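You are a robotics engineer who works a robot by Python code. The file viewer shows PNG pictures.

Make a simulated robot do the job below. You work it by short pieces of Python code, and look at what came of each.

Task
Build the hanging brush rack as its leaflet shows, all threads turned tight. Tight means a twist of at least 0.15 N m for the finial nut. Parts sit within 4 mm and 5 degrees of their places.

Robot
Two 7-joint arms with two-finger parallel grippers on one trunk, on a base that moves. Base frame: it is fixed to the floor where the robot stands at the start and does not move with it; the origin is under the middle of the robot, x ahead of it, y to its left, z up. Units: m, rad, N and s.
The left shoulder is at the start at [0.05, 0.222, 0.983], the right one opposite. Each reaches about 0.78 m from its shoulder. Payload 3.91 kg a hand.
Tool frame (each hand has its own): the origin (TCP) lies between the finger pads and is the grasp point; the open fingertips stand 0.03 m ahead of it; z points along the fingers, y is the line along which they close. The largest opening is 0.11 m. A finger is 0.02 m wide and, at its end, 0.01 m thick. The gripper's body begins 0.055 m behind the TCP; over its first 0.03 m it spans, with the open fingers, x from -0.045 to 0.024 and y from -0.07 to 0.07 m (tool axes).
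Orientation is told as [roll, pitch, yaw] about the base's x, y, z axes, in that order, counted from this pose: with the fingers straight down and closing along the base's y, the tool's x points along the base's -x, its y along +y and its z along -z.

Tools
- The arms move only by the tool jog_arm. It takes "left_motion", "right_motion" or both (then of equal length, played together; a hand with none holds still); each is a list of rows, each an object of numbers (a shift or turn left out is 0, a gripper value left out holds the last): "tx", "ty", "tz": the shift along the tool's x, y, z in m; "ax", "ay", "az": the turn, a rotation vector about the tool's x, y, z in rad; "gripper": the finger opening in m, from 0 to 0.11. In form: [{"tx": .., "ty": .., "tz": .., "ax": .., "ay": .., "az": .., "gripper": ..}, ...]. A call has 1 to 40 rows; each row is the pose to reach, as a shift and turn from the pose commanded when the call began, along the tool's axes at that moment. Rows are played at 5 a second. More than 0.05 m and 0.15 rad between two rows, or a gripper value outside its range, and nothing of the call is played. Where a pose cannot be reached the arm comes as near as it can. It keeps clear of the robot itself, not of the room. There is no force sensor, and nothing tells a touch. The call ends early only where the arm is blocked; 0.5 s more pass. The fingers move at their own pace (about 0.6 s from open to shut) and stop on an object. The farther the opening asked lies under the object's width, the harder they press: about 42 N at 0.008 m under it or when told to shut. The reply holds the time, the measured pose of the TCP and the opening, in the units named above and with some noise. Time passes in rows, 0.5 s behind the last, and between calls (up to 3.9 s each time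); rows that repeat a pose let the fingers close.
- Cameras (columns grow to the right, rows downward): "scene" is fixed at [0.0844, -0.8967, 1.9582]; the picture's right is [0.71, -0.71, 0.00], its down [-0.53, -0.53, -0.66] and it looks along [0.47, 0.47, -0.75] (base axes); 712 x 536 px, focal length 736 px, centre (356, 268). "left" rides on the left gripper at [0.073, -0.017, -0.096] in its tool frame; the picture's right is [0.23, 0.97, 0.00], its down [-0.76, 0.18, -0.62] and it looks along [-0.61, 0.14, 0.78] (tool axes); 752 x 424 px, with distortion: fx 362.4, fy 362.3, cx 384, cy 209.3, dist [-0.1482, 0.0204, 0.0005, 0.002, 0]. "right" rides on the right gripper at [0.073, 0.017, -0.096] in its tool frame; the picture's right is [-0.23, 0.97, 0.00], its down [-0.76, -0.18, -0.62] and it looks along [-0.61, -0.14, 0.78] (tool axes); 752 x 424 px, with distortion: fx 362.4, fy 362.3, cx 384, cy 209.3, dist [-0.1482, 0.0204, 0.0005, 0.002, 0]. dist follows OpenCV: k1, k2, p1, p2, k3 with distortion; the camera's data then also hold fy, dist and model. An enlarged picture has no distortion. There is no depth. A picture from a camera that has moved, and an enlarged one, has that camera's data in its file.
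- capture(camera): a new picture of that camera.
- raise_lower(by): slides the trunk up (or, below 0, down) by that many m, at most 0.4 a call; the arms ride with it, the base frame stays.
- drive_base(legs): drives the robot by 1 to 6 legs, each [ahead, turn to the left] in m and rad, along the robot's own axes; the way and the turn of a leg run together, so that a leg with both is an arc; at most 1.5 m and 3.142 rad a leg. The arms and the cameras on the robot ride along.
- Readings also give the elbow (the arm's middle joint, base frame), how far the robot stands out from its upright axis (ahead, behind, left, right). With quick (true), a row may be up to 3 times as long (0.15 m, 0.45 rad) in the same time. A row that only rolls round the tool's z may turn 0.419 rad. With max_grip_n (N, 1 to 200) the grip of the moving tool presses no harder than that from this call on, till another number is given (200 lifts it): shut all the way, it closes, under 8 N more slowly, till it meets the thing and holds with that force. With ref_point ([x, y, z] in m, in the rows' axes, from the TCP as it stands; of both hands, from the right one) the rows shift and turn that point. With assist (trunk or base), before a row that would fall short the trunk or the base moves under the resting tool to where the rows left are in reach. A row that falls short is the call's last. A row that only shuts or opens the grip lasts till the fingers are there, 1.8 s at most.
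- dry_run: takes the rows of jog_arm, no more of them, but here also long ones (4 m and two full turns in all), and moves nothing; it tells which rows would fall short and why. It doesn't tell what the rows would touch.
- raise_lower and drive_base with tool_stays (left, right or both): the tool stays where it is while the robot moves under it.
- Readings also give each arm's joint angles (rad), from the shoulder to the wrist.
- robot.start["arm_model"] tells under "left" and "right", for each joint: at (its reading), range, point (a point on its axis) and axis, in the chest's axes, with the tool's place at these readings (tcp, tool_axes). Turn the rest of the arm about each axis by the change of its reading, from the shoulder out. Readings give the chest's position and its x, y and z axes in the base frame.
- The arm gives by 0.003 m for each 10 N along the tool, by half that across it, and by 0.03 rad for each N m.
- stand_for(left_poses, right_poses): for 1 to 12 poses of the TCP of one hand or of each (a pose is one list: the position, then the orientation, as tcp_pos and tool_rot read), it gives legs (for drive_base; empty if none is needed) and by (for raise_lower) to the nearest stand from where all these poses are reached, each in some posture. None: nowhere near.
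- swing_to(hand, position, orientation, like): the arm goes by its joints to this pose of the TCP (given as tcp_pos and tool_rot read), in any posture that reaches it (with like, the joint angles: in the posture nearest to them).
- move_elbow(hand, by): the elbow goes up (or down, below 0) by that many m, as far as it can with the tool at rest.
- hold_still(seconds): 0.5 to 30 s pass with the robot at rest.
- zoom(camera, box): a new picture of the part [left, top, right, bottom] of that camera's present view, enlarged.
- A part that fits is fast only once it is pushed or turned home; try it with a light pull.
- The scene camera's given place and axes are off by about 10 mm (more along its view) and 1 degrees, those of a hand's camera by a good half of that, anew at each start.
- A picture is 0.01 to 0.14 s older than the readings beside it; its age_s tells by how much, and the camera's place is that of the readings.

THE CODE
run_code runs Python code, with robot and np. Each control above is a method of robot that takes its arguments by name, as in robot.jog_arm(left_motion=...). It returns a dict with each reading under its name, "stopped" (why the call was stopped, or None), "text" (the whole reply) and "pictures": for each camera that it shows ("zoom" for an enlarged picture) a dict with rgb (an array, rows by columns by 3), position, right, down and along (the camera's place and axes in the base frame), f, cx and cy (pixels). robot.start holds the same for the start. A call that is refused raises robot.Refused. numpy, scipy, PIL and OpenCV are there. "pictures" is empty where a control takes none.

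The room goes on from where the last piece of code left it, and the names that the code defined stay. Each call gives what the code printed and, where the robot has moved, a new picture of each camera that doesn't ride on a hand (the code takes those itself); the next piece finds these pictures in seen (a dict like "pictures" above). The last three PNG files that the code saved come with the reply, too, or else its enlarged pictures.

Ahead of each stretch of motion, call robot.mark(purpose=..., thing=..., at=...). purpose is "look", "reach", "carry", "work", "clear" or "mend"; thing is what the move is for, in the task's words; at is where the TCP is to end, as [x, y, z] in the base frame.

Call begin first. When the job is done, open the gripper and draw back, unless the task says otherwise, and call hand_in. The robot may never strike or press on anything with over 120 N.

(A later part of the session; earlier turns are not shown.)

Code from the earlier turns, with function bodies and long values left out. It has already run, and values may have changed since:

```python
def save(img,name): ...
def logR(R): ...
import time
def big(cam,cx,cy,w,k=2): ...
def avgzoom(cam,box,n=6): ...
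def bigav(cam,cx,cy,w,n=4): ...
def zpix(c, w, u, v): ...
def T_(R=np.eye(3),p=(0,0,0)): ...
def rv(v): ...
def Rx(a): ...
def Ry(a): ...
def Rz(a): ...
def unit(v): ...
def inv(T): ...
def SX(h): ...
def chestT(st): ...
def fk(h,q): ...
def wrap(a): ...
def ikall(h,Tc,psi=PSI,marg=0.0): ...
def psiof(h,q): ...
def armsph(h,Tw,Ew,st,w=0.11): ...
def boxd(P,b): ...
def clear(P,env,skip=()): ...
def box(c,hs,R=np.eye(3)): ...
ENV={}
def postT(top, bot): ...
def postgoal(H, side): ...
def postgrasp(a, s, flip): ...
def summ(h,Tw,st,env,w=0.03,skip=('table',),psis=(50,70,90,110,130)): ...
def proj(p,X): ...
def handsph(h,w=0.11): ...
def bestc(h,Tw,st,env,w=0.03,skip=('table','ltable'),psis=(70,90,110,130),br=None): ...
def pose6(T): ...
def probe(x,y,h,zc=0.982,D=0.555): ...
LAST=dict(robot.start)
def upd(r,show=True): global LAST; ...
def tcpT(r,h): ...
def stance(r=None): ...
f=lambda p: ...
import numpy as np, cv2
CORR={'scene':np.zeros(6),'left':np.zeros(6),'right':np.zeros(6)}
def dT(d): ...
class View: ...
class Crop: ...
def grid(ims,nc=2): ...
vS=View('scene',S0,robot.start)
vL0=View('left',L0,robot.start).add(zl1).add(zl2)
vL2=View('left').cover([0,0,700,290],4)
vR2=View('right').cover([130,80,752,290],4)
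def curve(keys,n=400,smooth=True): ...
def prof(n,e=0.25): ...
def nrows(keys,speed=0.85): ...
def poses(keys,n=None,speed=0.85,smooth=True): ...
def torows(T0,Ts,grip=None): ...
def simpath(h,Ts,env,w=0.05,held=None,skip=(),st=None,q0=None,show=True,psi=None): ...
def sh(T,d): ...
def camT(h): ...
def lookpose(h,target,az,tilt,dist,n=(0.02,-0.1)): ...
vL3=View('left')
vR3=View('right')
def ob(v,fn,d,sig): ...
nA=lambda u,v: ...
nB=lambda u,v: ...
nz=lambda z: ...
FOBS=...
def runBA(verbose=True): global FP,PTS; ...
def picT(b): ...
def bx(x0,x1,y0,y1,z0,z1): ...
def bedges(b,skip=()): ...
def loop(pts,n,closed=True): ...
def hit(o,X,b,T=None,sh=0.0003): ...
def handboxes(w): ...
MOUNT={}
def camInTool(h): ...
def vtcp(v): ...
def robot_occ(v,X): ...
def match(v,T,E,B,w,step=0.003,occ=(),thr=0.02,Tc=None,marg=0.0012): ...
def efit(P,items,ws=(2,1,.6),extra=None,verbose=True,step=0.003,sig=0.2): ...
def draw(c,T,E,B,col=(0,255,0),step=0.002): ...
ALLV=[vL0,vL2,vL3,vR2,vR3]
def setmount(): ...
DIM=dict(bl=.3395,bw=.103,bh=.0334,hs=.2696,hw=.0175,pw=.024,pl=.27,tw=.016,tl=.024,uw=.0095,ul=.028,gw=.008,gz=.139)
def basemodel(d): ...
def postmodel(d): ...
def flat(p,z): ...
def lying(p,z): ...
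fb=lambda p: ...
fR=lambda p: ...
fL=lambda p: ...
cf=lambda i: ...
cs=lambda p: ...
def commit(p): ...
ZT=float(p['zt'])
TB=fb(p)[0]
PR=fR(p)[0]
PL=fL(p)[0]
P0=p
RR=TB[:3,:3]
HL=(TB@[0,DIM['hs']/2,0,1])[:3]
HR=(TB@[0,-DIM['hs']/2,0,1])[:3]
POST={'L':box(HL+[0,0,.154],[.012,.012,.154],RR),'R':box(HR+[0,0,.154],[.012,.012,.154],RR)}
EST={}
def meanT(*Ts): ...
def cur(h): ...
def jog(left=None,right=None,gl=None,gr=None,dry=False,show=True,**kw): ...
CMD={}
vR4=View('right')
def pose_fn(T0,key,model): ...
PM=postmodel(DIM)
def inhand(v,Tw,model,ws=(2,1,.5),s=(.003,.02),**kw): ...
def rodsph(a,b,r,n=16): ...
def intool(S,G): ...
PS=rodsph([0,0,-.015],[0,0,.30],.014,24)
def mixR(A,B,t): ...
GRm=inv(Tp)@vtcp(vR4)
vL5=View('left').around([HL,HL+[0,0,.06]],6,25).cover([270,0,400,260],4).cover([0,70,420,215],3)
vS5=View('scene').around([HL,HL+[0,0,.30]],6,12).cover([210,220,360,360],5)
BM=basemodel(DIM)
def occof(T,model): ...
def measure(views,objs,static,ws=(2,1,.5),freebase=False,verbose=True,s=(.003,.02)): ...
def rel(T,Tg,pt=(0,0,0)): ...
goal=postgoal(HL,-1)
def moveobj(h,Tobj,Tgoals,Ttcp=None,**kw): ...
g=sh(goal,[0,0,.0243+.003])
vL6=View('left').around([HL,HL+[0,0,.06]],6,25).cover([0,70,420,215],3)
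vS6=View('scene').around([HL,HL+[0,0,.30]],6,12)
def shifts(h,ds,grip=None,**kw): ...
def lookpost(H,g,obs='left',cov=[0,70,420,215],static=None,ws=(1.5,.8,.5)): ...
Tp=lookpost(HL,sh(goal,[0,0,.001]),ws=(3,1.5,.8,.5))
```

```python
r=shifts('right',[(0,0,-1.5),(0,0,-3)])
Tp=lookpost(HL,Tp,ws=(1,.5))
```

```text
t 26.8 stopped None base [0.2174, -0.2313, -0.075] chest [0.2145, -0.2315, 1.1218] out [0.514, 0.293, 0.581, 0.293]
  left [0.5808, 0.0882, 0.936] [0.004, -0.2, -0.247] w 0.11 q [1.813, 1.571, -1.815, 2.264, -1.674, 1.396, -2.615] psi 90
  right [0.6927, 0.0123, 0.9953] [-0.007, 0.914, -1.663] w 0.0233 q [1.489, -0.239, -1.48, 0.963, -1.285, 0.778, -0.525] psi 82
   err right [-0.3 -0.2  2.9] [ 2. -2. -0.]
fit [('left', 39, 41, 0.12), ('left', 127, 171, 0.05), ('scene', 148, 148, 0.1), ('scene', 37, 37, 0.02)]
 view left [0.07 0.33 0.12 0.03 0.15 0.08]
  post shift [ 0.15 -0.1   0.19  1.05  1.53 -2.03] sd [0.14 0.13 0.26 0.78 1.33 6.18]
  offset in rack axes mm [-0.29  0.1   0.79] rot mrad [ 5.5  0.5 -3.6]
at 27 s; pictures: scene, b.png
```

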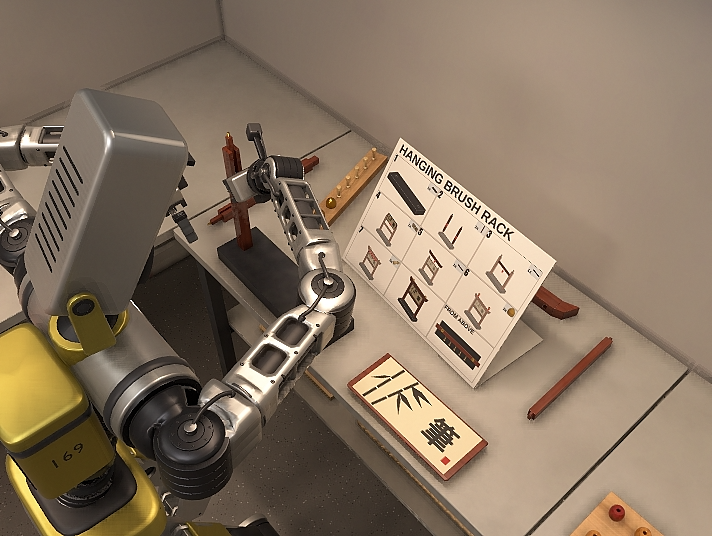

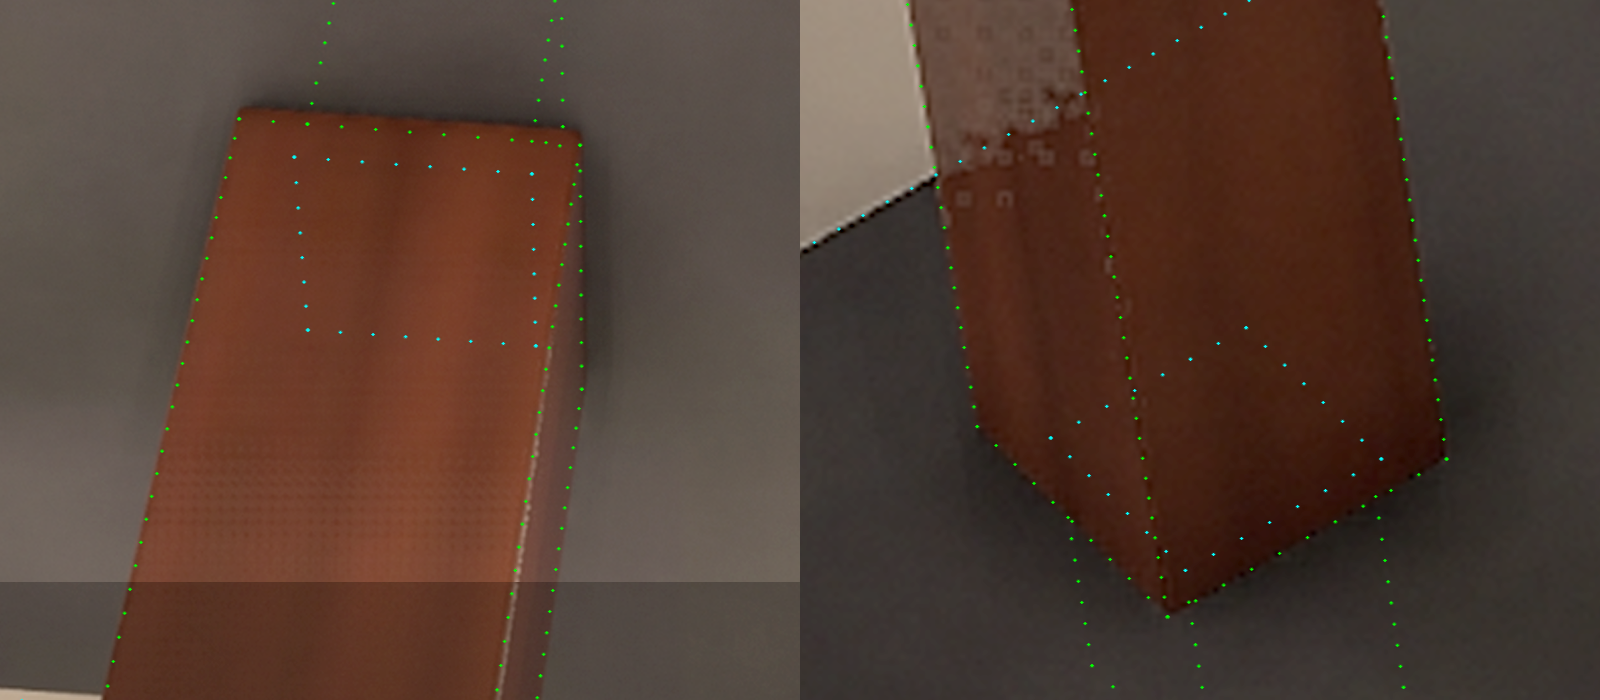

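```python
def lookR(h,R,target,dist,n=(0.0,-0.1)):
    Tc=camInTool(h);d=R@Tc[:3,:3]@unit([n[0],n[1],1]);return T_(R,np.array(target)-d*dist-R@Tc[:3,3])
def aimR(az,el,camup=True,roll=0):
    "tool z at azimuth az, el below level; camera above (camup) or below"
    z=np.array([np.cos(az)*np.cos(el),np.sin(az)*np.cos(el),-np.sin(el)]);x=np.array([np.cos(az)*np.sin(el),np.sin(az)*np.sin(el),np.cos(el)])*(1 if camup else -1)
    return np.stack([x,np.cross(z,x),z],1)@Rz(roll)
def sight(T_by_hand,X,q_by_hand,st=None):
    o=vS.T()[:3,3];st=st or stance();out=[]
    for h,T in T_by_hand.items():
        E=(chestT(st)@np.r_[fk(h,q_by_hand[h])[2],1])[:3];S=armsph(h,T,E,st,0.05)
        for x in np.atleast_2d(X):
            d=unit(x-o);t=(S[:,:3]-o)@d;k=t<np.linalg.norm(x-o);out.append(round(float((np.linalg.norm(np.cross(S[:,:3]-o,d),axis=1)-S[:,3])[k].min()),3) if k.any() else 9)
    return out
TPL=Tp;del ENV['postR'];ENV['pL']=POST['L']
g0=cur('right')
obsR=lookR('right',aimR(1.62,0.45),HR+[0,0,.012],0.31,(-0.05,-0.1));print(obsR[:3,3],(obsR@camInTool('right'))[:3,3])
kR=[g0,g0@T_(p=[0,0,-0.07]),obsR]
GL=postgrasp(0.785,0.225,0);gL=PL@GL;preL=sh(gL,[-0.04,0,0.05]);kL=[cur('left'),sh(meanT(cur('left'),preL),[0,0.01,0.01]),preL]
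n=max(nrows(kR),nrows(kL));pR=poses(kR,n);pL=poses(kL,n)
o=simpath('right',pR,ENV,0.07);print(sight({'right':obsR},[HR,HR+[0,0,.2]],{'right':o[-1][0]}))
o=simpath('left',pL+[gL],ENV,0.06,skip=('table','ltable'))
for s in(0.2,0.225):
    print(s,bestc('left',postgoal(HR,1)@postgrasp(0.785,s,0),stance(),ENV,psis=(80,90,100,110,120)))
print(jog(pL,pR,dry=True))
```

```text
[ 0.7175 -0.3357  0.9526] [ 0.7295 -0.3966  1.0648]
  right 0 [0.692 0.004 1.004] [ 1.5  -0.21 -1.47  1.01 -1.29  0.79 -0.5 ] psi82 m0.20 (0.0182, 'pL', 39) 
  right 1 [ 0.69  -0.014  1.023] [ 1.54 -0.14 -1.47  1.1  -1.28  0.8  -0.46] psi84 m0.26 (0.0246, 'pL', 39) 
  right 2 [ 0.688 -0.047  1.038] [ 1.56 -0.02 -1.45  1.23 -1.28  0.83 -0.43] psi84 m0.38 (0.0499, 'pL', 39) 
  right 3 [ 0.689 -0.086  1.038] [ 1.54  0.1  -1.42  1.34 -1.28  0.84 -0.44] psi82 m0.51 (0.0852, 'pL', 39) 
  right 4 [ 0.69  -0.125  1.036] [ 1.51  0.22 -1.4   1.43 -1.25  0.86 -0.5 ] psi81 m0.62 (0.1225, 'pL', 39) 
  right 5 [ 0.693 -0.163  1.031] [ 1.47  0.33 -1.37  1.49 -1.19  0.88 -0.6 ] psi79 m0.74 (0.1602, 'pL', 39) 
  right 6 [ 0.696 -0.201  1.022] [ 1.4   0.43 -1.32  1.51 -1.15  0.93 -0.71] psi76 m0.83 (0.1793, 'leaf', 26) 
  right 7 [ 0.701 -0.238  1.01 ] [ 1.34  0.51 -1.28  1.51 -1.07  0.97 -0.85] psi75 m0.91 (0.1625, 'leaf', 26) 
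  right 8 [ 0.706 -0.273  0.993] [ 1.27  0.57 -1.23  1.47 -1.    1.02 -1.  ] psi73 m0.98 (0.1433, 'leaf', 26) 
  right 9 [ 0.712 -0.305  0.974] [ 1.2   0.61 -1.19  1.41 -0.94  1.1  -1.15] psi72 m0.91 (0.1225, 'leaf', 26) 
  right 10 [ 0.715 -0.326  0.96 ] [ 1.17  0.63 -1.17  1.35 -0.9   1.14 -1.25] psi72 m0.86 (0.1079, 'leaf', 26) 
  right 11 [ 0.717 -0.336  0.953] [ 1.15  0.63 -1.17  1.31 -0.88  1.17 -1.3 ] psi72 m0.84 (0.1006, 'leaf', 26) 
[0.076, 0.096]
  left 0 [0.585 0.092 0.934] [ 1.81  1.58 -1.82  2.26 -1.69  1.38 -2.62] psi90 m0.26 (0.0711, 'pL', 17) 
  left 1 [0.593 0.099 0.93 ] [ 2.01  1.6  -2.03  2.24 -1.73  1.34 -2.63] psi90 m0.28 (0.0709, 'pL', 17) 
  left 2 [0.606 0.109 0.924] [ 2.15  1.62 -2.2   2.21 -1.78  1.27 -2.65] psi90 m0.30 (0.0645, 'pL', 20) 
  left 3 [0.619 0.119 0.916] [ 2.27  1.64 -2.35  2.18 -1.84  1.2  -2.65] psi90 m0.22 (0.0592, 'pL', 20) 
  left 4 [0.633 0.127 0.908] [ 2.2   1.64 -2.33  2.15 -1.9   1.11 -2.64] psi92 m0.24 (0.0554, 'pL', 20) 
  left 5 [0.646 0.135 0.899] [ 2.23  1.64 -2.4   2.12 -1.95  1.01 -2.62] psi93 m0.16 (0.0519, 'pL', 39) 
  left 6 [0.659 0.141 0.889] [ 2.11  1.62 -2.35  2.08 -2.02  0.9  -2.57] psi96 m0.22 (0.0516, 'pL', 20) 
  left 7 [0.672 0.147 0.879] [ 2.1   1.59 -2.4   2.04 -2.1   0.79 -2.5 ] psi99 m0.16 (0.0518, 'pL', 20) 
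  left 8 [0.686 0.153 0.867] [ 1.12  1.56 -1.49  1.99 -2.2   0.68 -2.4 ] psi102 m0.52 (0.0531, 'pL', 20) 
  left 9 [0.698 0.157 0.855] [ 1.05  1.53 -1.47  1.95 -2.33  0.6  -2.29] psi104 m0.53 (0.0473, 'postL', 33) 
  left 10 [0.707 0.16  0.847] [ 1.14  1.5  -1.6   1.91 -2.43  0.55 -2.18] psi105 m0.43 (0.0409, 'postL', 33) 
  left 11 [0.711 0.161 0.842] [ 1.03  1.49 -1.5   1.89 -2.49  0.53 -2.14] psi105 m0.38 (0.0378, 'postL', 33) 
  left 12 [0.751 0.161 0.792] [ 0.97  1.3  -1.51  1.65 -2.54  0.45 -2.12] psi105 m0.32 (0.014, 'postL', 33) 
0.2 80:m0.77,0.016pL11 90:m0.77,0.022pL11 100:m0.77,0.031pL11 110:m0.54,0.040pL11 120:m0.34,0.047pL12
0.225 80:m0.78,0.028pL11 90:m0.78,0.037pL11 100:m0.77,0.047pL11 110:m0.55,0.057pL12 120:m0.35,0.064pL12
every row is in reach
at 27 s; pictures: scene
```

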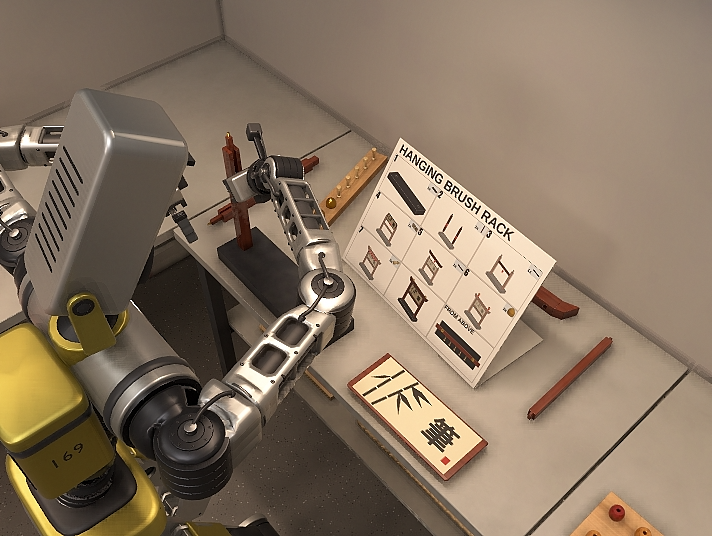

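```python
robot.mark(purpose="clear",thing="post",at=[0.72,-0.36,0.98])
r=shifts('right',[(0,0,4),(0,0,7.5),(0,0,7.5)],[0,0,0.065])
g0=cur('right');obsR=lookR('right',aimR(1.62,0.45),HR+[0,0,.012],0.345,(-0.05,-0.1))
kR=[g0,g0@T_(p=[0,0,-0.07]),obsR];kL=[cur('left'),sh(meanT(cur('left'),preL),[0,0.01,0.01]),preL]
n=max(nrows(kR),nrows(kL));pR=poses(kR,n);pL=poses(kL,n)
robot.mark(purpose="reach",thing="post",at=gL[:3,3].round(3).tolist())
r=jog(pL,pR,gl=0.05,gr=[0.065]*3+[0.11]*(n-3))
vL7=View('left').cover([250,0,520,260],4);vR7=View('right');vS7=View('scene').around([HL,HL+[0,0,.30]],6,12)
save(np.vstack([vL7.base['rgb'],vR7.base['rgb']]),'a.png')
```

```text
t 28.1 stopped None base [0.2174, -0.2313, -0.075] chest [0.2156, -0.2304, 1.1224] out [0.515, 0.293, 0.582, 0.293]
  left [0.5808, 0.0869, 0.9368] [0.002, -0.2, -0.247] w 0.11 q [1.813, 1.571, -1.813, 2.264, -1.672, 1.398, -2.616] psi 90
  right [0.6931, 0.0138, 0.9958] [-0.01, 0.908, -1.667] w 0.0654 q [1.489, -0.244, -1.478, 0.955, -1.283, 0.782, -0.527] psi 82
   err right [ 0.4  1.5 -7. ] [-6.  2. -2.]
t 30.8 stopped None base [0.2174, -0.2313, -0.075] chest [0.2161, -0.2322, 1.1246] out [0.595, 0.293, 0.576, 0.46]
  left [0.7111, 0.1612, 0.8406] [-0.003, -0.784, -0.038] w 0.0498 q [1.489, 1.475, -2.002, 1.883, -2.527, 0.492, -2.065] psi 108
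  right [0.725, -0.354, 0.9795] [-0.01, 1.126, -1.532] w 0.1099 q [1.189, 0.651, -1.133, 1.278, -0.859, 1.241, -1.286] psi 71
   err left [ 0.   0.1 -1.7] [-2.  1. -8.]
   err right [ 0.6  0.  -2.2] [ 5.  5. -1.]
at 31 s; pictures: scene, a.png
```

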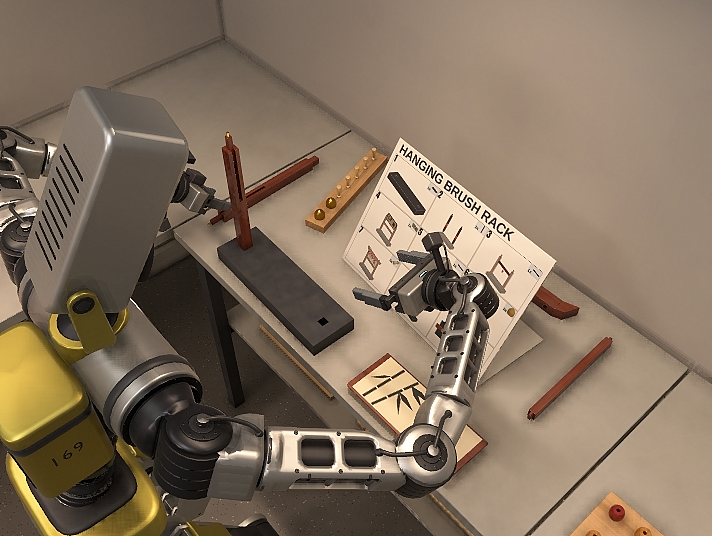

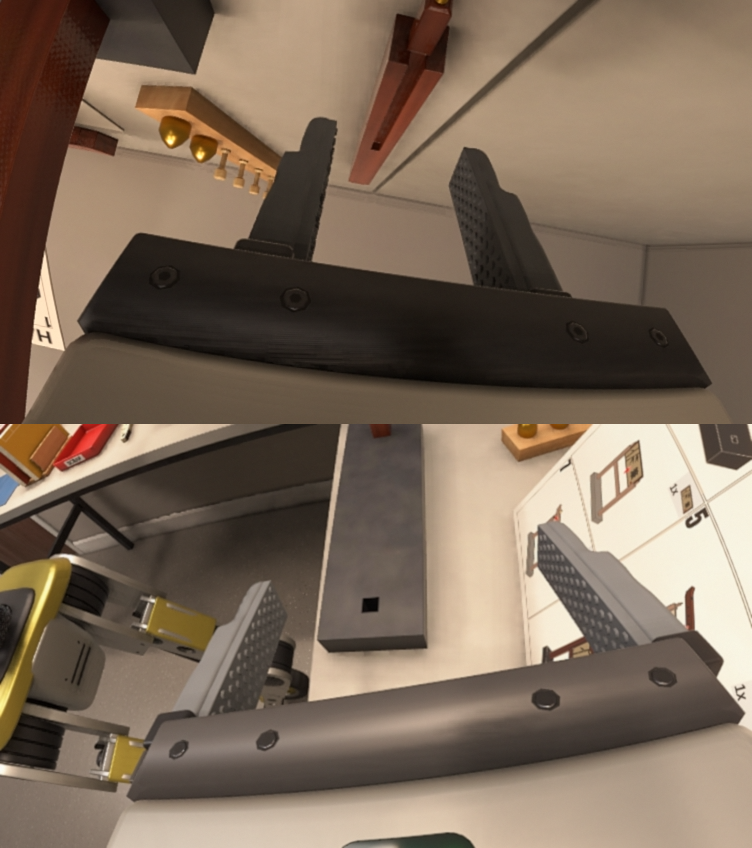

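```python
vL7.cover([90,0,220,80],4).cover([130,80,290,205],6);vR7.cover([300,0,440,240],4).around([HR],6).cover([490,0,600,50],4)
ALLV+=[vL7,vR7,vR4];setmount()
def calib(items_,Pextra,ws=(2,1,.5),dims=True,cp=(.001,.002)):
    P=dict(Pextra)
    for k,v in DIM.items():P[k]=(v,.0005 if dims else 1e-7)
    for c in CORR:P['c'+c]=(CORR[c],[cp[0]*2]*3+[cp[1]*2]*3 if c!='scene' else .004)
    used=[i for i,v in enumerate(ALLV) if any(v is it[0] for it in items_)]
    for i in used:P['v%d'%i]=(np.zeros(6),[.0006]*3+[.0012]*3)
    items=[]
    for v,f in items_:
        if v.cam=='scene':c=(lambda p,v=v:v.T(p['cscene']))
        else:i=[k for k in used if ALLV[k] is v][0];c=(lambda p,v=v,i=i:v.T(p['c'+v.cam],p['v%d'%i]))
        items.append((v,f,c))
    def extra(p):
        R=[]
        for v,h,w,sx,sy,n in FOBS:R.append((v.norm([sx*FP[0],sy*(w/2+FP[1]),FP[2]],MOUNT[h]@dT(p['c'+h]))[0]-n)/0.005)
        return np.concatenate(R)
    return efit(P,items,ws,extra)
fS=lambda p:(postgoal((fb(p)[0]@[0,p['hs']/2,0,1])[:3],-1)@dT(p['sL']),*postmodel(p))
PX=dict(zt=(ZT,.002),base=(P0['base'],[.003,.003,.01]),pR=(P0['pR'],[.003,.003,.01]),pL=(P0['pL'],[.003,.003,.01]),sL=(np.zeros(6),[.0003,.0003,.0003,.01,.01,.01]))
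IT=[(vS,fb),(vS,fR),(vS,fL),(vL0,fb),(vL0,fL),(vL2,fb),(vL2,fL),(vL2,fR),(vL3,fb),(vL3,fL),(vR2,fb),(vR3,fR),(vL7,fL),(vL7,fb),(vR7,fb),(vS7,fS),(vR7,fS)]
t=time.time();p,sd,M=calib(IT,PX,(2.5,1.2,.6));print(time.time()-t)
for k in p:print(k,np.round(p[k]*1e3,2),np.round(sd[k]*1e3,2))
save(vL7.crop(vL7.b2n([210,140])[0],2200,(1400,1000),0.8).im,'a.png')
```

```text
fit [('scene', 253, 253, 0.04), ('scene', 248, 248, 0.11), ('scene', 245, 247, 0.08), ('left', 198, 199, 0.1), ('left', 63, 69, 0.12), ('left', 152, 152, 0.05), ('left', 144, 145, 0.06), ('left', 102, 183, 0.2), ('left', 194, 194, 0.04), ('left', 161, 162, 0.07), ('right', 43, 43, 0.11), ('right', 186, 191, 0.07), ('left', 200, 202, 0.05), ('left', 45, 52, 0.02), ('right', 175, 212, 0.12), ('scene', 218, 243, 0.07), ('right', 12, 48, 0.73)]
50.96923112869263
zt 760.64 0.46
base [ 681.63 -100.82  -93.08] [0.41 0.36 0.91]
pR [1058.25 -611.4   -61.67] [0.69 0.56 0.98]
pL [995.12 152.88 -32.53] [0.61 0.53 1.03]
sL [-0.2  -0.04  0.21 -0.5  -0.15  4.87] [0.21 0.14 0.24 1.5  1.66 5.22]
bl 339.54 0.24
bw 103.62 0.1
bh 33.49 0.1
hs 269.76 0.22
hw 16.63 0.1
pw 23.59 0.04
pl 269.56 0.29
tw 15.84 0.15
tl 24.39 0.23
uw 10.01 0.07
ul 28.0 0.5
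gw 6.94 0.06
gz 139.95 0.26
cscene [-2.26  6.88 -7.84  4.08  8.46  4.06] [1.55 1.08 1.13 0.68 1.   0.74]
cleft [-6.1   1.89 -3.09  4.46  0.8   9.83] [0.35 0.34 0.52 0.87 0.93 0.89]
cright [-7.31  5.09 -5.41  1.44 -0.71  2.61] [0.32 0.38 0.55 1.38 1.23 1.31]
v0 [-0.03 -0.08 -0.01  0.48  0.25 -0.98] [0.4  0.46 0.4  0.93 0.83 0.74]
v1 [-0.17  0.23  0.53 -0.53  0.31  0.32] [0.34 0.37 0.35 0.85 0.71 0.72]
v2 [-0.13 -0.32  0.36  0.48 -0.38  0.62] [0.34 0.37 0.32 0.91 0.74 0.71]
v3 [ 0.11  0.31  0.42 -0.6  -0.26 -0.57] [0.6  0.5  0.55 1.07 1.16 1.01]
v4 [-0.33 -0.35  0.06  0.64  0.14 -0.36] [0.45 0.44 0.53 1.03 1.06 1.17]
v5 [ 0.13  0.99 -0.38 -0.98 -0.28  0.08] [0.37 0.37 0.4  0.86 0.82 1.05]
v6 [-0.87 -0.48 -0.12  0.26 -0.47  1.14] [0.46 0.45 0.52 1.06 1.06 1.04]
at 31 s; pictures: a.png
```

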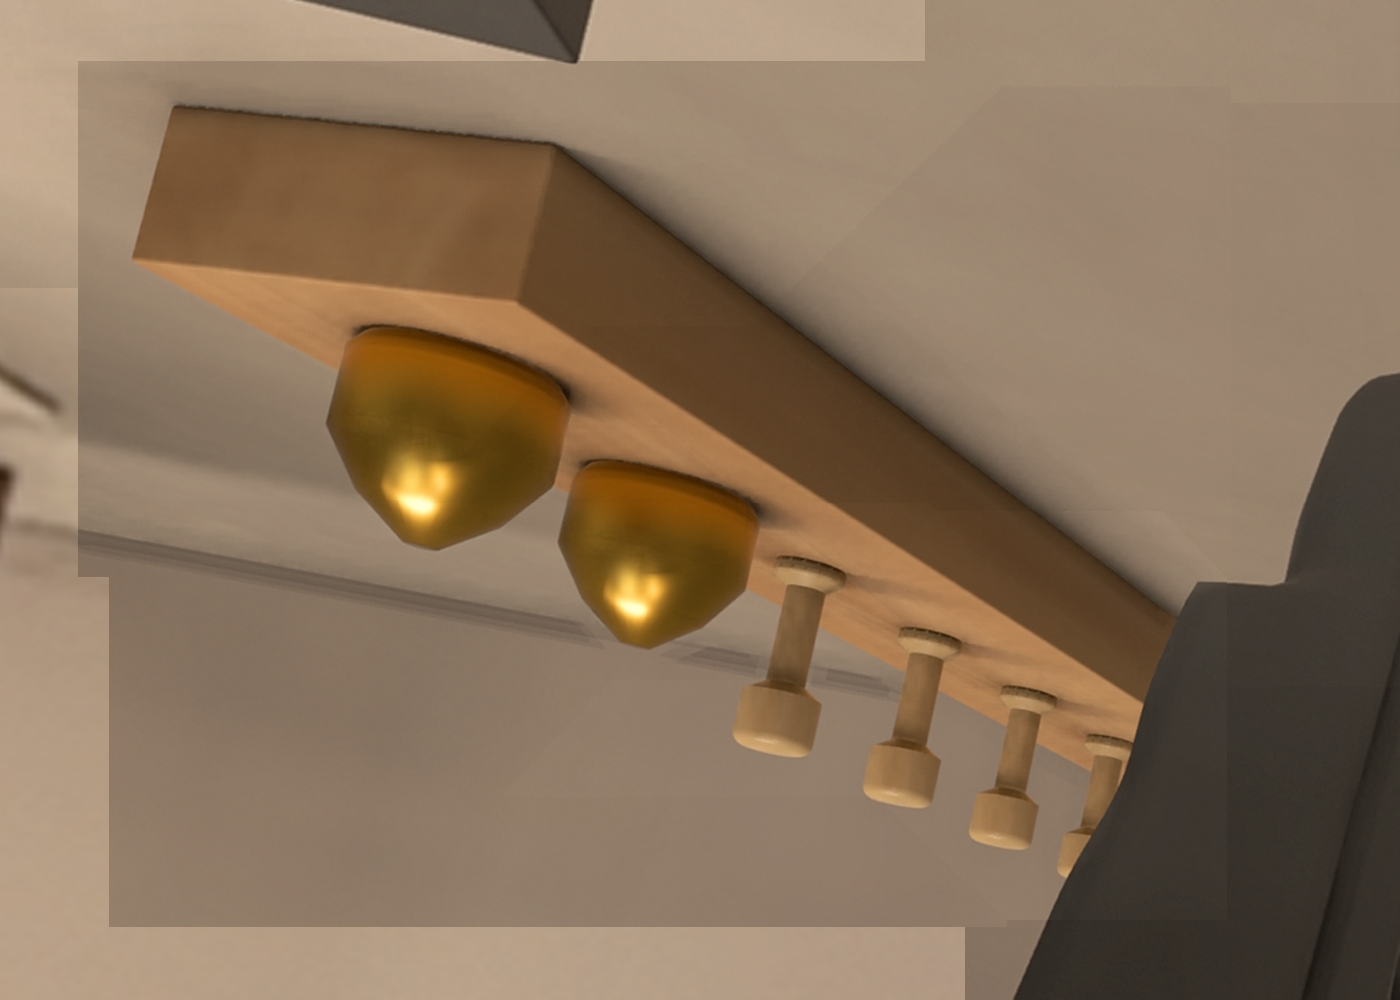

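```python
def setworld(p):
    global ZT,TB,PR,PL,P0,RR,HL,HR,BM,PM
    commit(p);DIM.update({k:float(p[k]) for k in DIM});ZT=float(p['zt']);TB=fb(p)[0];PR=fR(p)[0];PL=fL(p)[0];P0=p
    RR=TB[:3,:3];HL=(TB@[0,DIM['hs']/2,0,1])[:3];HR=(TB@[0,-DIM['hs']/2,0,1])[:3];BM=basemodel(DIM);PM=postmodel(DIM)
setworld(p);TPL=fS(p)[0]
GL=postgrasp(0.785,0.228,0);gL=PL@GL
EST['left']=vtcp(vL7);print(EST['left'][:3,3],tcpT(LAST,'left')[:3,3],gL[:3,3])
pL=poses([EST['left'],gL],speed=0.45)
print([round(float(boxd(armsph('left',gL,np.array(LAST['left_elbow']),stance(),0.05)[18:19],box([0.8,0,ZT-.1],[1,1,.1]))[0]),4)])
r=jog(left=pL+[gL]*4,gl=[0.05]*len(pL)+[0.04,0.028,0.021,0.0])
vL8=View('left').cover([270,0,520,260],4).cover([60,90,260,230],6)
for dz in(0,):
    Tp=inhand(vL8,PL@T_(p=[0,0,dz]),PM,(3,2,1,.5));print((inv(PL)@Tp)[:3,3],logR((inv(PL)@Tp)[:3,:3]))
save(draw(vL8.crop([-0.2,-0.2],1000,(1400,800)),Tp,*PM).im,'a.png')
```

```text
[0.7117 0.1606 0.8412] [0.7111 0.1612 0.8406] [0.7489 0.1609 0.7908]
[0.0236]
t 33.4 stopped None base [0.2174, -0.2313, -0.075] chest [0.2159, -0.2321, 1.1246] out [0.595, 0.293, 0.563, 0.46]
  left [0.7497, 0.162, 0.7895] [-0.005, -0.785, -0.029] w 0.0235 q [1.339, 1.281, -1.976, 1.641, -2.677, 0.384, -1.864] psi 114
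  right [0.7248, -0.3537, 0.9797] [-0.01, 1.125, -1.532] w 0.1099 q [1.19, 0.651, -1.133, 1.279, -0.86, 1.239, -1.283] psi 71
   err left [ 0.8  1.1 -1.3] [-4.  0. -0.]
fit [('left', 108, 108, 0.06)]
shift [-0.5154 -0.279  -0.6993 -6.0735 -4.6152  2.3528] sd [1.3232 1.4176 0.7213 5.2245 5.0753 8.7376]
[-0.0005 -0.0003 -0.0007] [-0.0061 -0.0046  0.0024]
at 33 s; pictures: scene, a.png
```

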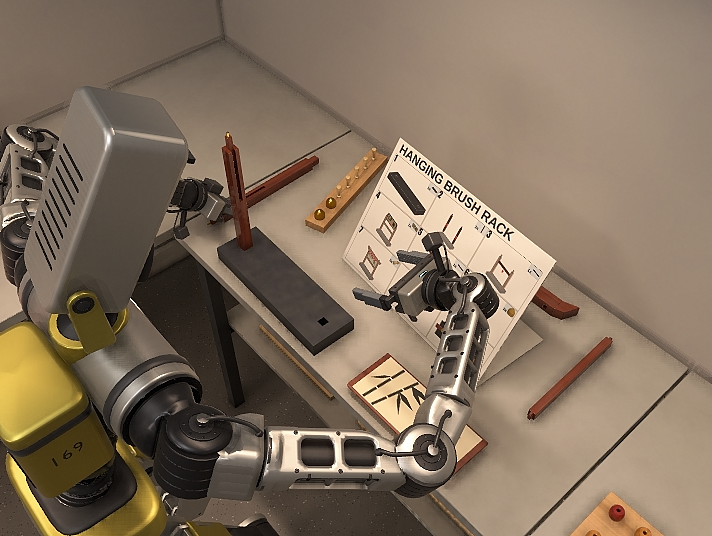

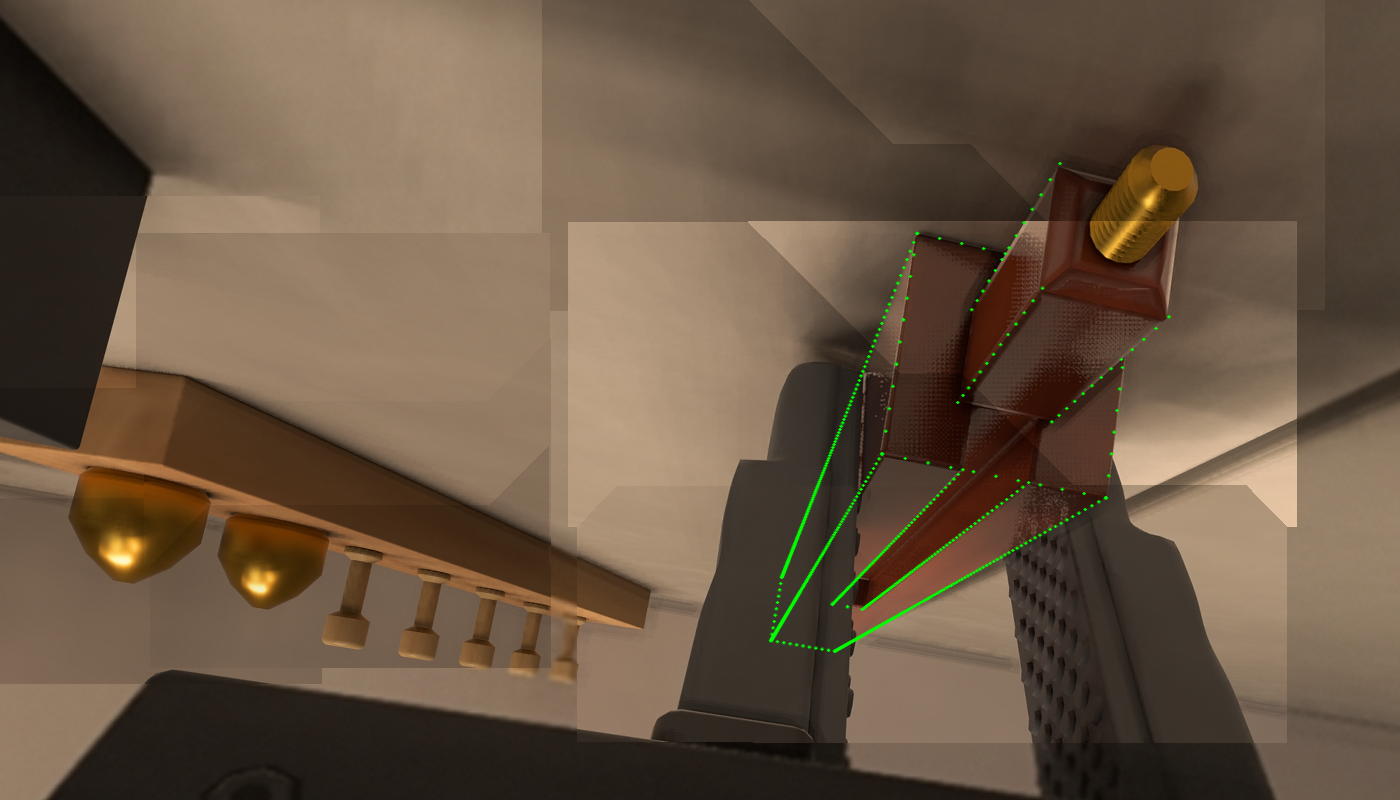

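```python
GLm=meanT(inv(Tp)@vtcp(vL8),inv(PL)@tcpT(LAST,'left'));print(GLm)
ENV.pop('postL',None);ENV['pL']=POST['L']=box(HL+[0,0,.155],[.012,.012,.155],RR);POST['R']=box(HR+[0,0,.155],[.012,.012,.155],RR)
def handenv(h,T=None,w=None):
    T=cur(h) if T is None else T;w=LAST[h+'_width'] if w is None else w
    return {h+'_hand':(T@T_(p=[-.012,0,-.10]),np.array([.045,.06,.05])),h+'_fing':(T@T_(p=[0,0,-.012]),np.array([.013,w/2+.018,.043])),h+'_cam':(T@T_(p=[.08,-.019*SX(h),-.108]),np.array([.02,.02,.02]))}
g0=cur('left');goal=postgoal(HR,1);g1=sh(goal,[0,0,.0243+.015])@GLm;print(g1[:3,3])
keys=[g0,sh(g0,[-0.01,0.002,0.06]),T_(mixR(g0,g1,0.25),[0.65,0.17,0.99]),T_(mixR(g0,g1,0.66),[0.585,0.09,1.09]),T_(mixR(g0,g1,0.95),[0.595,-0.08,1.11]),T_(g1[:3,:3],[0.655,-0.19,1.10]),g1]
pL=poses(keys);print(len(pL));E2={**ENV,**handenv('right')}
o=simpath('left',pL+[sh(g1,[0,0,-.045])],E2,0.024,held=intool(PS,GLm),skip=('table','ltable'));print([x[3][:2] for x in o]);print([x[2][0] for x in o]);print(jog(left=pL+[sh(g1,[0,0,-.045])],dry=True))
print(sight({'left':g1},[HR,HR+[0,0,.1]],{'left':o[-1][0]}))
```

```text
[[-0.7052 -0.0019 -0.709   0.0174]
 [-0.0037  1.      0.001   0.0008]
 [ 0.709   0.0033 -0.7052  0.2458]
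 [ 0.      0.      0.      1.    ]]
[ 0.6699 -0.2177  1.0792]
27
  left 0 [0.749 0.162 0.799] [ 1.4   1.3  -2.02  1.66 -2.65  0.39 -1.89] psi114 m0.22 (0.055, 'base', 21) (0.0799, 'base', 23)
  left 4 [0.721 0.166 0.893] [ 1.8   1.51 -2.13  1.9  -2.18  0.63 -2.32] psi102 m0.44 (0.0645, 'pL', 20) (0.1039, 'pL', 22)
  left 8 [0.646 0.17  0.997] [ 2.31  1.7  -2.11  2.02 -1.66  1.33 -2.33] psi79 m0.46 (0.0913, 'pL', 20) (0.1092, 'pL', 18)
  left 12 [0.597 0.133 1.065] [ 2.45  1.61 -2.01  1.96 -1.29  1.69 -1.89] psi73 m0.32 (0.0902, 'pL', 39) (0.0916, 'pL', 14)
  left 16 [0.586 0.053 1.099] [ 0.94  1.26 -0.3   1.93 -1.11  1.91 -1.21] psi57 m0.10 (0.0686, 'pL', 36) (0.0333, 'pL', 3)
  left 20 [ 0.599 -0.096  1.11 ] [ 1.12  0.91 -0.51  1.98 -1.14  1.67 -0.54] psi52 m0.33 (0.0592, 'pL', 20) (0.0421, 'base', 0)
  left 24 [ 0.661 -0.201  1.095] [ 1.23  0.59 -0.73  1.74 -1.36  1.56 -0.48] psi52 m0.45 (0.0354, 'pL', 10) (0.0243, 'base', 0)
  left 27 [ 0.67  -0.218  1.034] [ 1.12  0.57 -0.79  1.74 -1.46  1.46 -0.56] psi54 m0.54 (0.0188, 'pL', 11) (-0.0252, 'base', 0)
[(0.0799, 'base'), (0.0802, 'base'), (0.0831, 'base'), (0.0926, 'base'), (0.1039, 'pL'), (0.1034, 'pL'), (0.1045, 'pL'), (0.1068, 'pL'), (0.1092, 'pL'), (0.1087, 'pL'), (0.1053, 'pL'), (0.0995, 'pL'), (0.0916, 'pL'), (0.0815, 'pL'), (0.0693, 'pL'), (0.0537, 'pL'), (0.0333, 'pL'), (0.0199, 'pL'), (0.0402, 'base'), (0.0424, 'base'), (0.0421, 'base'), (0.0373, 'base'), (0.0344, 'base'), (0.0309, 'base'), (0.0243, 'base'), (0.0148, 'base'), (0.0088, 'base'), (-0.0252, 'base')]
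[0.055, 0.0604, 0.061, 0.0622, 0.0645, 0.069, 0.0759, 0.0838, 0.0913, 0.0954, 0.0962, 0.0942, 0.0902, 0.0858, 0.0808, 0.0753, 0.0686, 0.0569, 0.0489, 0.0456, 0.0592, 0.0723, 0.06, 0.0454, 0.0354, 0.0291, 0.0261, 0.0188]
every row is in reach
[0.145, 0.092]
at 33 s; pictures: scene
```

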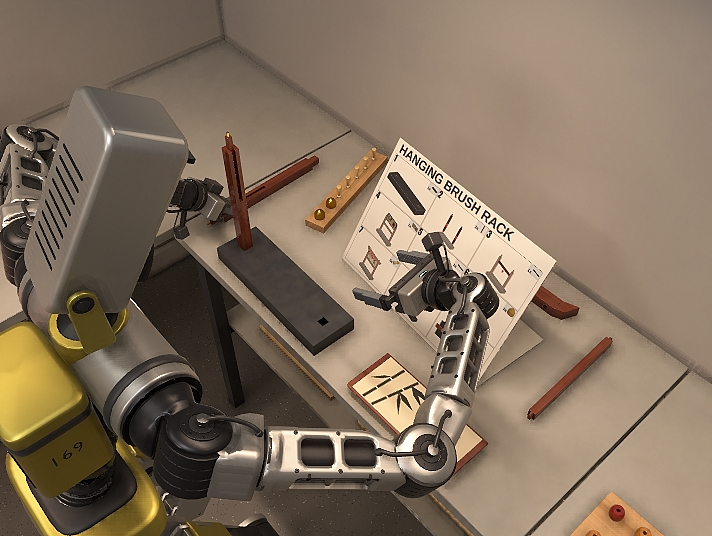

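```python
keys=[g0,sh(g0,[-0.01,0.002,0.06]),T_(mixR(g0,g1,0.3),[0.66,0.165,0.99]),T_(mixR(g0,g1,0.78),[0.585,0.08,1.085]),T_(mixR(g0,g1,0.98),[0.595,-0.08,1.105]),T_(g1[:3,:3],[0.655,-0.19,1.10]),g1]
pL=poses(keys);o=simpath('left',pL,E2,0.024,held=intool(PS,GLm),skip=('table','ltable'),show=False);print(len(pL),[x[3][:2] for x in o]);print([x[2][0] for x in o])
k=int(np.argmin([abs(T[1,3]-0.10) for T in pL]))+1;print(k,pL[k-1][:3,3])
if min(x[3][0] for x in o[:k+5])>0.03:
    robot.mark(purpose="carry",thing="post",at=(goal@GLm)[:3,3].round(3).tolist())
    r=jog(left=pL[:k])
    v=View('left').cover([330,0,520,260],4);Tp=inhand(v,vtcp(v)@inv(GLm),PM,(3,2,1,.5));print(inv(Tp)@vtcp(v))
    o=simpath('left',pL[k:]+[sh(g1,[0,0,-.045])],E2,0.024,held=intool(PS,GLm),skip=('table','ltable'))
```

```text
28 [(0.0799, 'base'), (0.0803, 'base'), (0.0831, 'base'), (0.0918, 'base'), (0.1023, 'pL'), (0.0998, 'pL'), (0.0987, 'pL'), (0.0986, 'pL'), (0.0999, 'pL'), (0.1014, 'pL'), (0.1012, 'pL'), (0.0992, 'pL'), (0.0957, 'pL'), (0.0907, 'pL'), (0.0839, 'pL'), (0.075, 'pL'), (0.0563, 'base'), (0.0311, 'base'), (0.0315, 'base'), (0.038, 'base'), (0.0424, 'base'), (0.0399, 'base'), (0.0338, 'base'), (0.0321, 'base'), (0.0302, 'base'), (0.0244, 'base'), (0.0149, 'base'), (0.0088, 'base')]
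[0.0549, 0.0606, 0.0612, 0.0618, 0.0628, 0.0652, 0.0687, 0.0728, 0.0776, 0.0824, 0.0855, 0.087, 0.0883, 0.0859, 0.0833, 0.0804, 0.077, 0.0685, 0.0517, 0.0408, 0.0389, 0.0554, 0.0702, 0.0813, 0.0951, 0.0967, 0.0918, 0.0885]
16 [0.5892 0.1057 1.0734]
t 37.0 stopped None base [0.2174, -0.2313, -0.075] chest [0.2159, -0.2321, 1.1246] out [0.595, 0.293, 0.576, 0.46]
  left [0.589, 0.1038, 1.0745] [-0.28, 0.326, 0.965] w 0.0235 q [1.911, 1.534, -1.497, 1.883, -1.065, 1.705, -1.583] psi 76
  right [0.7248, -0.3538, 0.9796] [-0.01, 1.125, -1.532] w 0.1099 q [1.19, 0.651, -1.133, 1.279, -0.86, 1.239, -1.283] psi 71
   err left [-0.2 -1.9  1.1] [10. -0. -1.]
fit [('left', 107, 108, 0.08)]
shift [ 0.2607 -0.0761 -0.7437 -3.2841 -3.4551  4.3432] sd [1.3094 1.4017 0.7697 5.199  5.0707 8.9708]
[[-0.7027  0.0024 -0.7114  0.018 ]
 [-0.003   1.      0.0064 -0.    ]
 [ 0.7114  0.0066 -0.7027  0.2465]
 [ 0.      0.      0.      1.    ]]
  left 0 [0.585 0.087 1.082] [ 1.87  1.52 -1.45  1.88 -0.98  1.7  -1.46] psi76 m0.31 (0.077, 'pL', 39) (0.0563, 'base', 0)
  left 1 [0.585 0.062 1.09 ] [ 1.75  1.48 -1.33  1.89 -0.92  1.67 -1.31] psi76 m0.34 (0.0685, 'pL', 36) (0.0311, 'base', 0)
  left 2 [0.587 0.025 1.096] [ 1.79  1.43 -1.38  1.92 -0.85  1.58 -1.15] psi77 m0.43 (0.0517, 'pL', 20) (0.0315, 'base', 0)
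  left 3 [ 0.589 -0.017  1.101] [ 1.78  1.36 -1.39  1.95 -0.82  1.48 -0.99] psi79 m0.53 (0.0408, 'pL', 20) (0.038, 'base', 0)
  left 4 [ 0.593 -0.058  1.104] [ 1.77  1.28 -1.39  1.98 -0.81  1.37 -0.86] psi80 m0.53 (0.0389, 'pL', 20) (0.0424, 'base', 0)
  left 5 [ 0.6   -0.099  1.105] [ 1.76  1.17 -1.39  1.99 -0.84  1.28 -0.75] psi82 m0.53 (0.0554, 'pL', 20) (0.0399, 'base', 0)
  left 6 [ 0.618 -0.134  1.104] [ 1.76  1.05 -1.41  1.93 -0.88  1.22 -0.7 ] psi83 m0.58 (0.0702, 'pL', 17) (0.0338, 'base', 0)
  left 7 [ 0.636 -0.161  1.103] [ 1.76  0.94 -1.43  1.85 -0.9   1.18 -0.68] psi85 m0.66 (0.0813, 'pL', 17) (0.0321, 'base', 0)
  left 8 [ 0.651 -0.184  1.101] [ 1.77  0.85 -1.46  1.78 -0.91  1.16 -0.68] psi86 m0.73 (0.0818, 'pL', 11) (0.0302, 'base', 0)
  left 9 [ 0.661 -0.201  1.095] [ 1.77  0.79 -1.49  1.74 -0.92  1.13 -0.68] psi88 m0.77 (0.0748, 'pL', 11) (0.0244, 'base', 0)
  left 10 [ 0.667 -0.212  1.085] [ 1.74  0.76 -1.49  1.72 -0.94  1.11 -0.68] psi88 m0.80 (0.0666, 'pL', 11) (0.0149, 'base', 0)
  left 11 [ 0.67  -0.218  1.079] [ 1.73  0.74 -1.49  1.7  -0.96  1.1  -0.68] psi88 m0.81 (0.062, 'pL', 11) (0.0088, 'base', 0)
  left 12 [ 0.67  -0.218  1.034] [ 1.65  0.76 -1.54  1.74 -1.    1.02 -0.72] psi89 m0.77 (0.033, 'pL', 11) (-0.0252, 'base', 0)
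at 37 s; pictures: scene, 394_zoom.png, 395_zoom.png, 396_zoom.png
```

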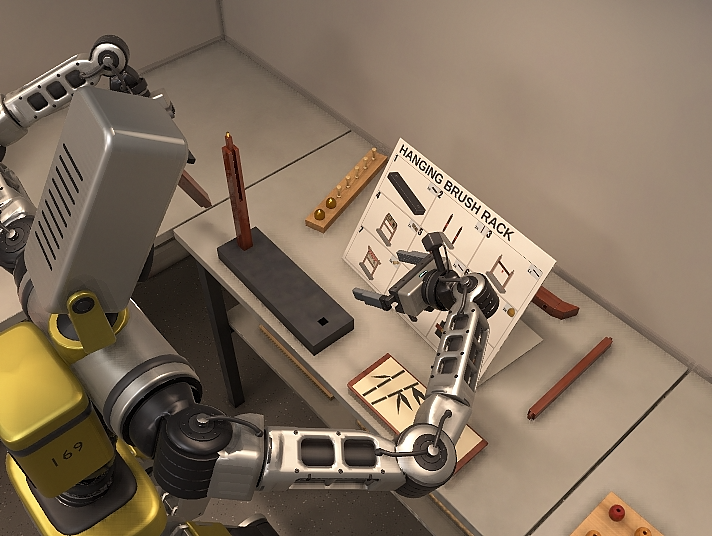

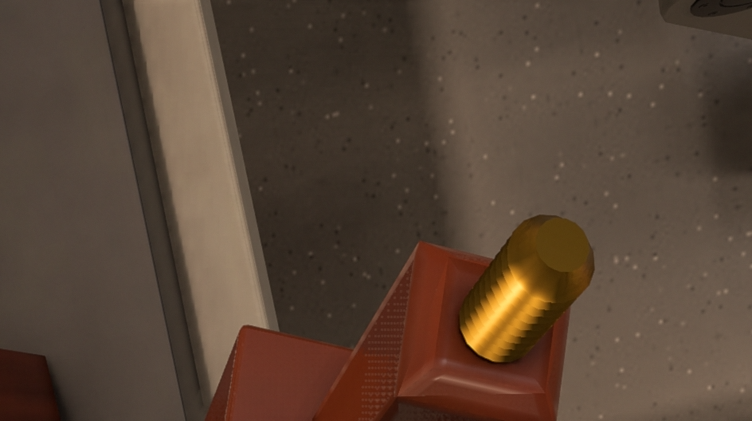

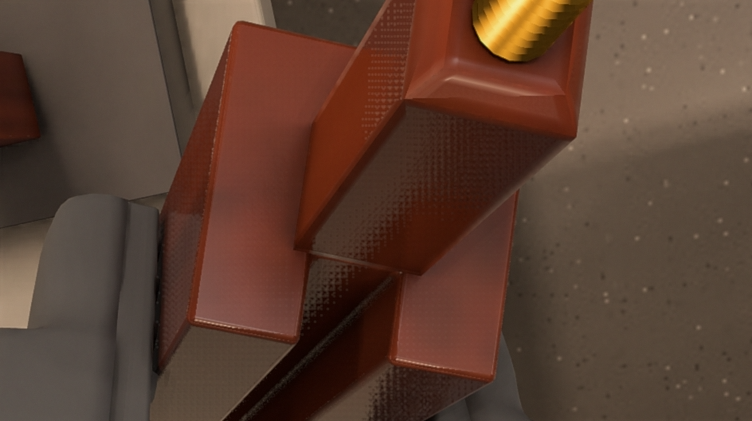

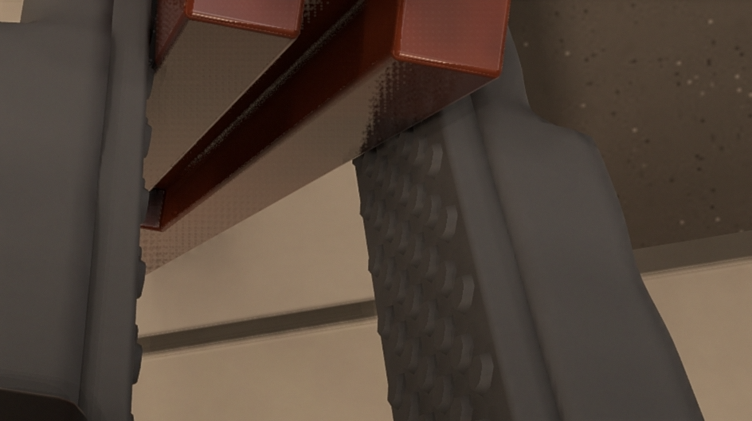

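```python
EST['left']=CMD['left']
r=jog(left=pL[k:])
def lookpost(H,g,obs,cov,static,ws=(2.5,1.2,.6)):
    a=View(obs).around([H,H+[0,0,.08]],6,25).cover(cov,4);b=View('scene').around([H,H+[0,0,.30]],6,12)
    T=measure([a,b],{'post':(g,PM)},static,ws)['post'];rel(T,goal,(0,0,-.0244))
    save(grid([draw(draw(v.at(H+[0,0,.012],0.08,(800,700),0.7),T,*PM),TB,*BM,col=(0,255,255)) for v in(a,b)]),'b.png');save(a.base,'a.png');return T
Tp=lookpost(HR,tcpT(LAST,'left')@inv(GLm),'right',[300,0,440,240],[(TB,BM)],(3,1.5,.6))
```

```text
t 39.9 stopped None base [0.2174, -0.2313, -0.075] chest [0.2159, -0.2322, 1.1241] out [0.595, 0.293, 0.466, 0.46]
  left [0.6713, -0.2206, 1.078] [0.004, 0.784, 1.485] w 0.0235 q [1.798, 0.724, -1.587, 1.693, -0.897, 1.052, -0.714] psi 92
  right [0.7248, -0.3538, 0.9797] [-0.01, 1.125, -1.532] w 0.1099 q [1.192, 0.651, -1.133, 1.281, -0.86, 1.239, -1.281] psi 71
   err left [ 1.4 -2.9 -1.2] [ 4. -1.  3.]
fit [('right', 90, 90, 0.08), ('right', 178, 194, 0.03), ('scene', 167, 167, 0.09), ('scene', 83, 83, 0.03)]
 view right [-0.51 -1.33  0.5   0.83 -1.96 -1.87]
  post shift [-0.86  0.43  1.01 -2.89 -0.72  6.36] sd [0.14 0.09 0.24 0.68 0.82 4.81]
  offset in rack axes mm [ 1.44 -2.51 39.02] rot mrad [ 4.8 -3.4  8.9]
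at 40 s; pictures: scene, b.png, a.png
```

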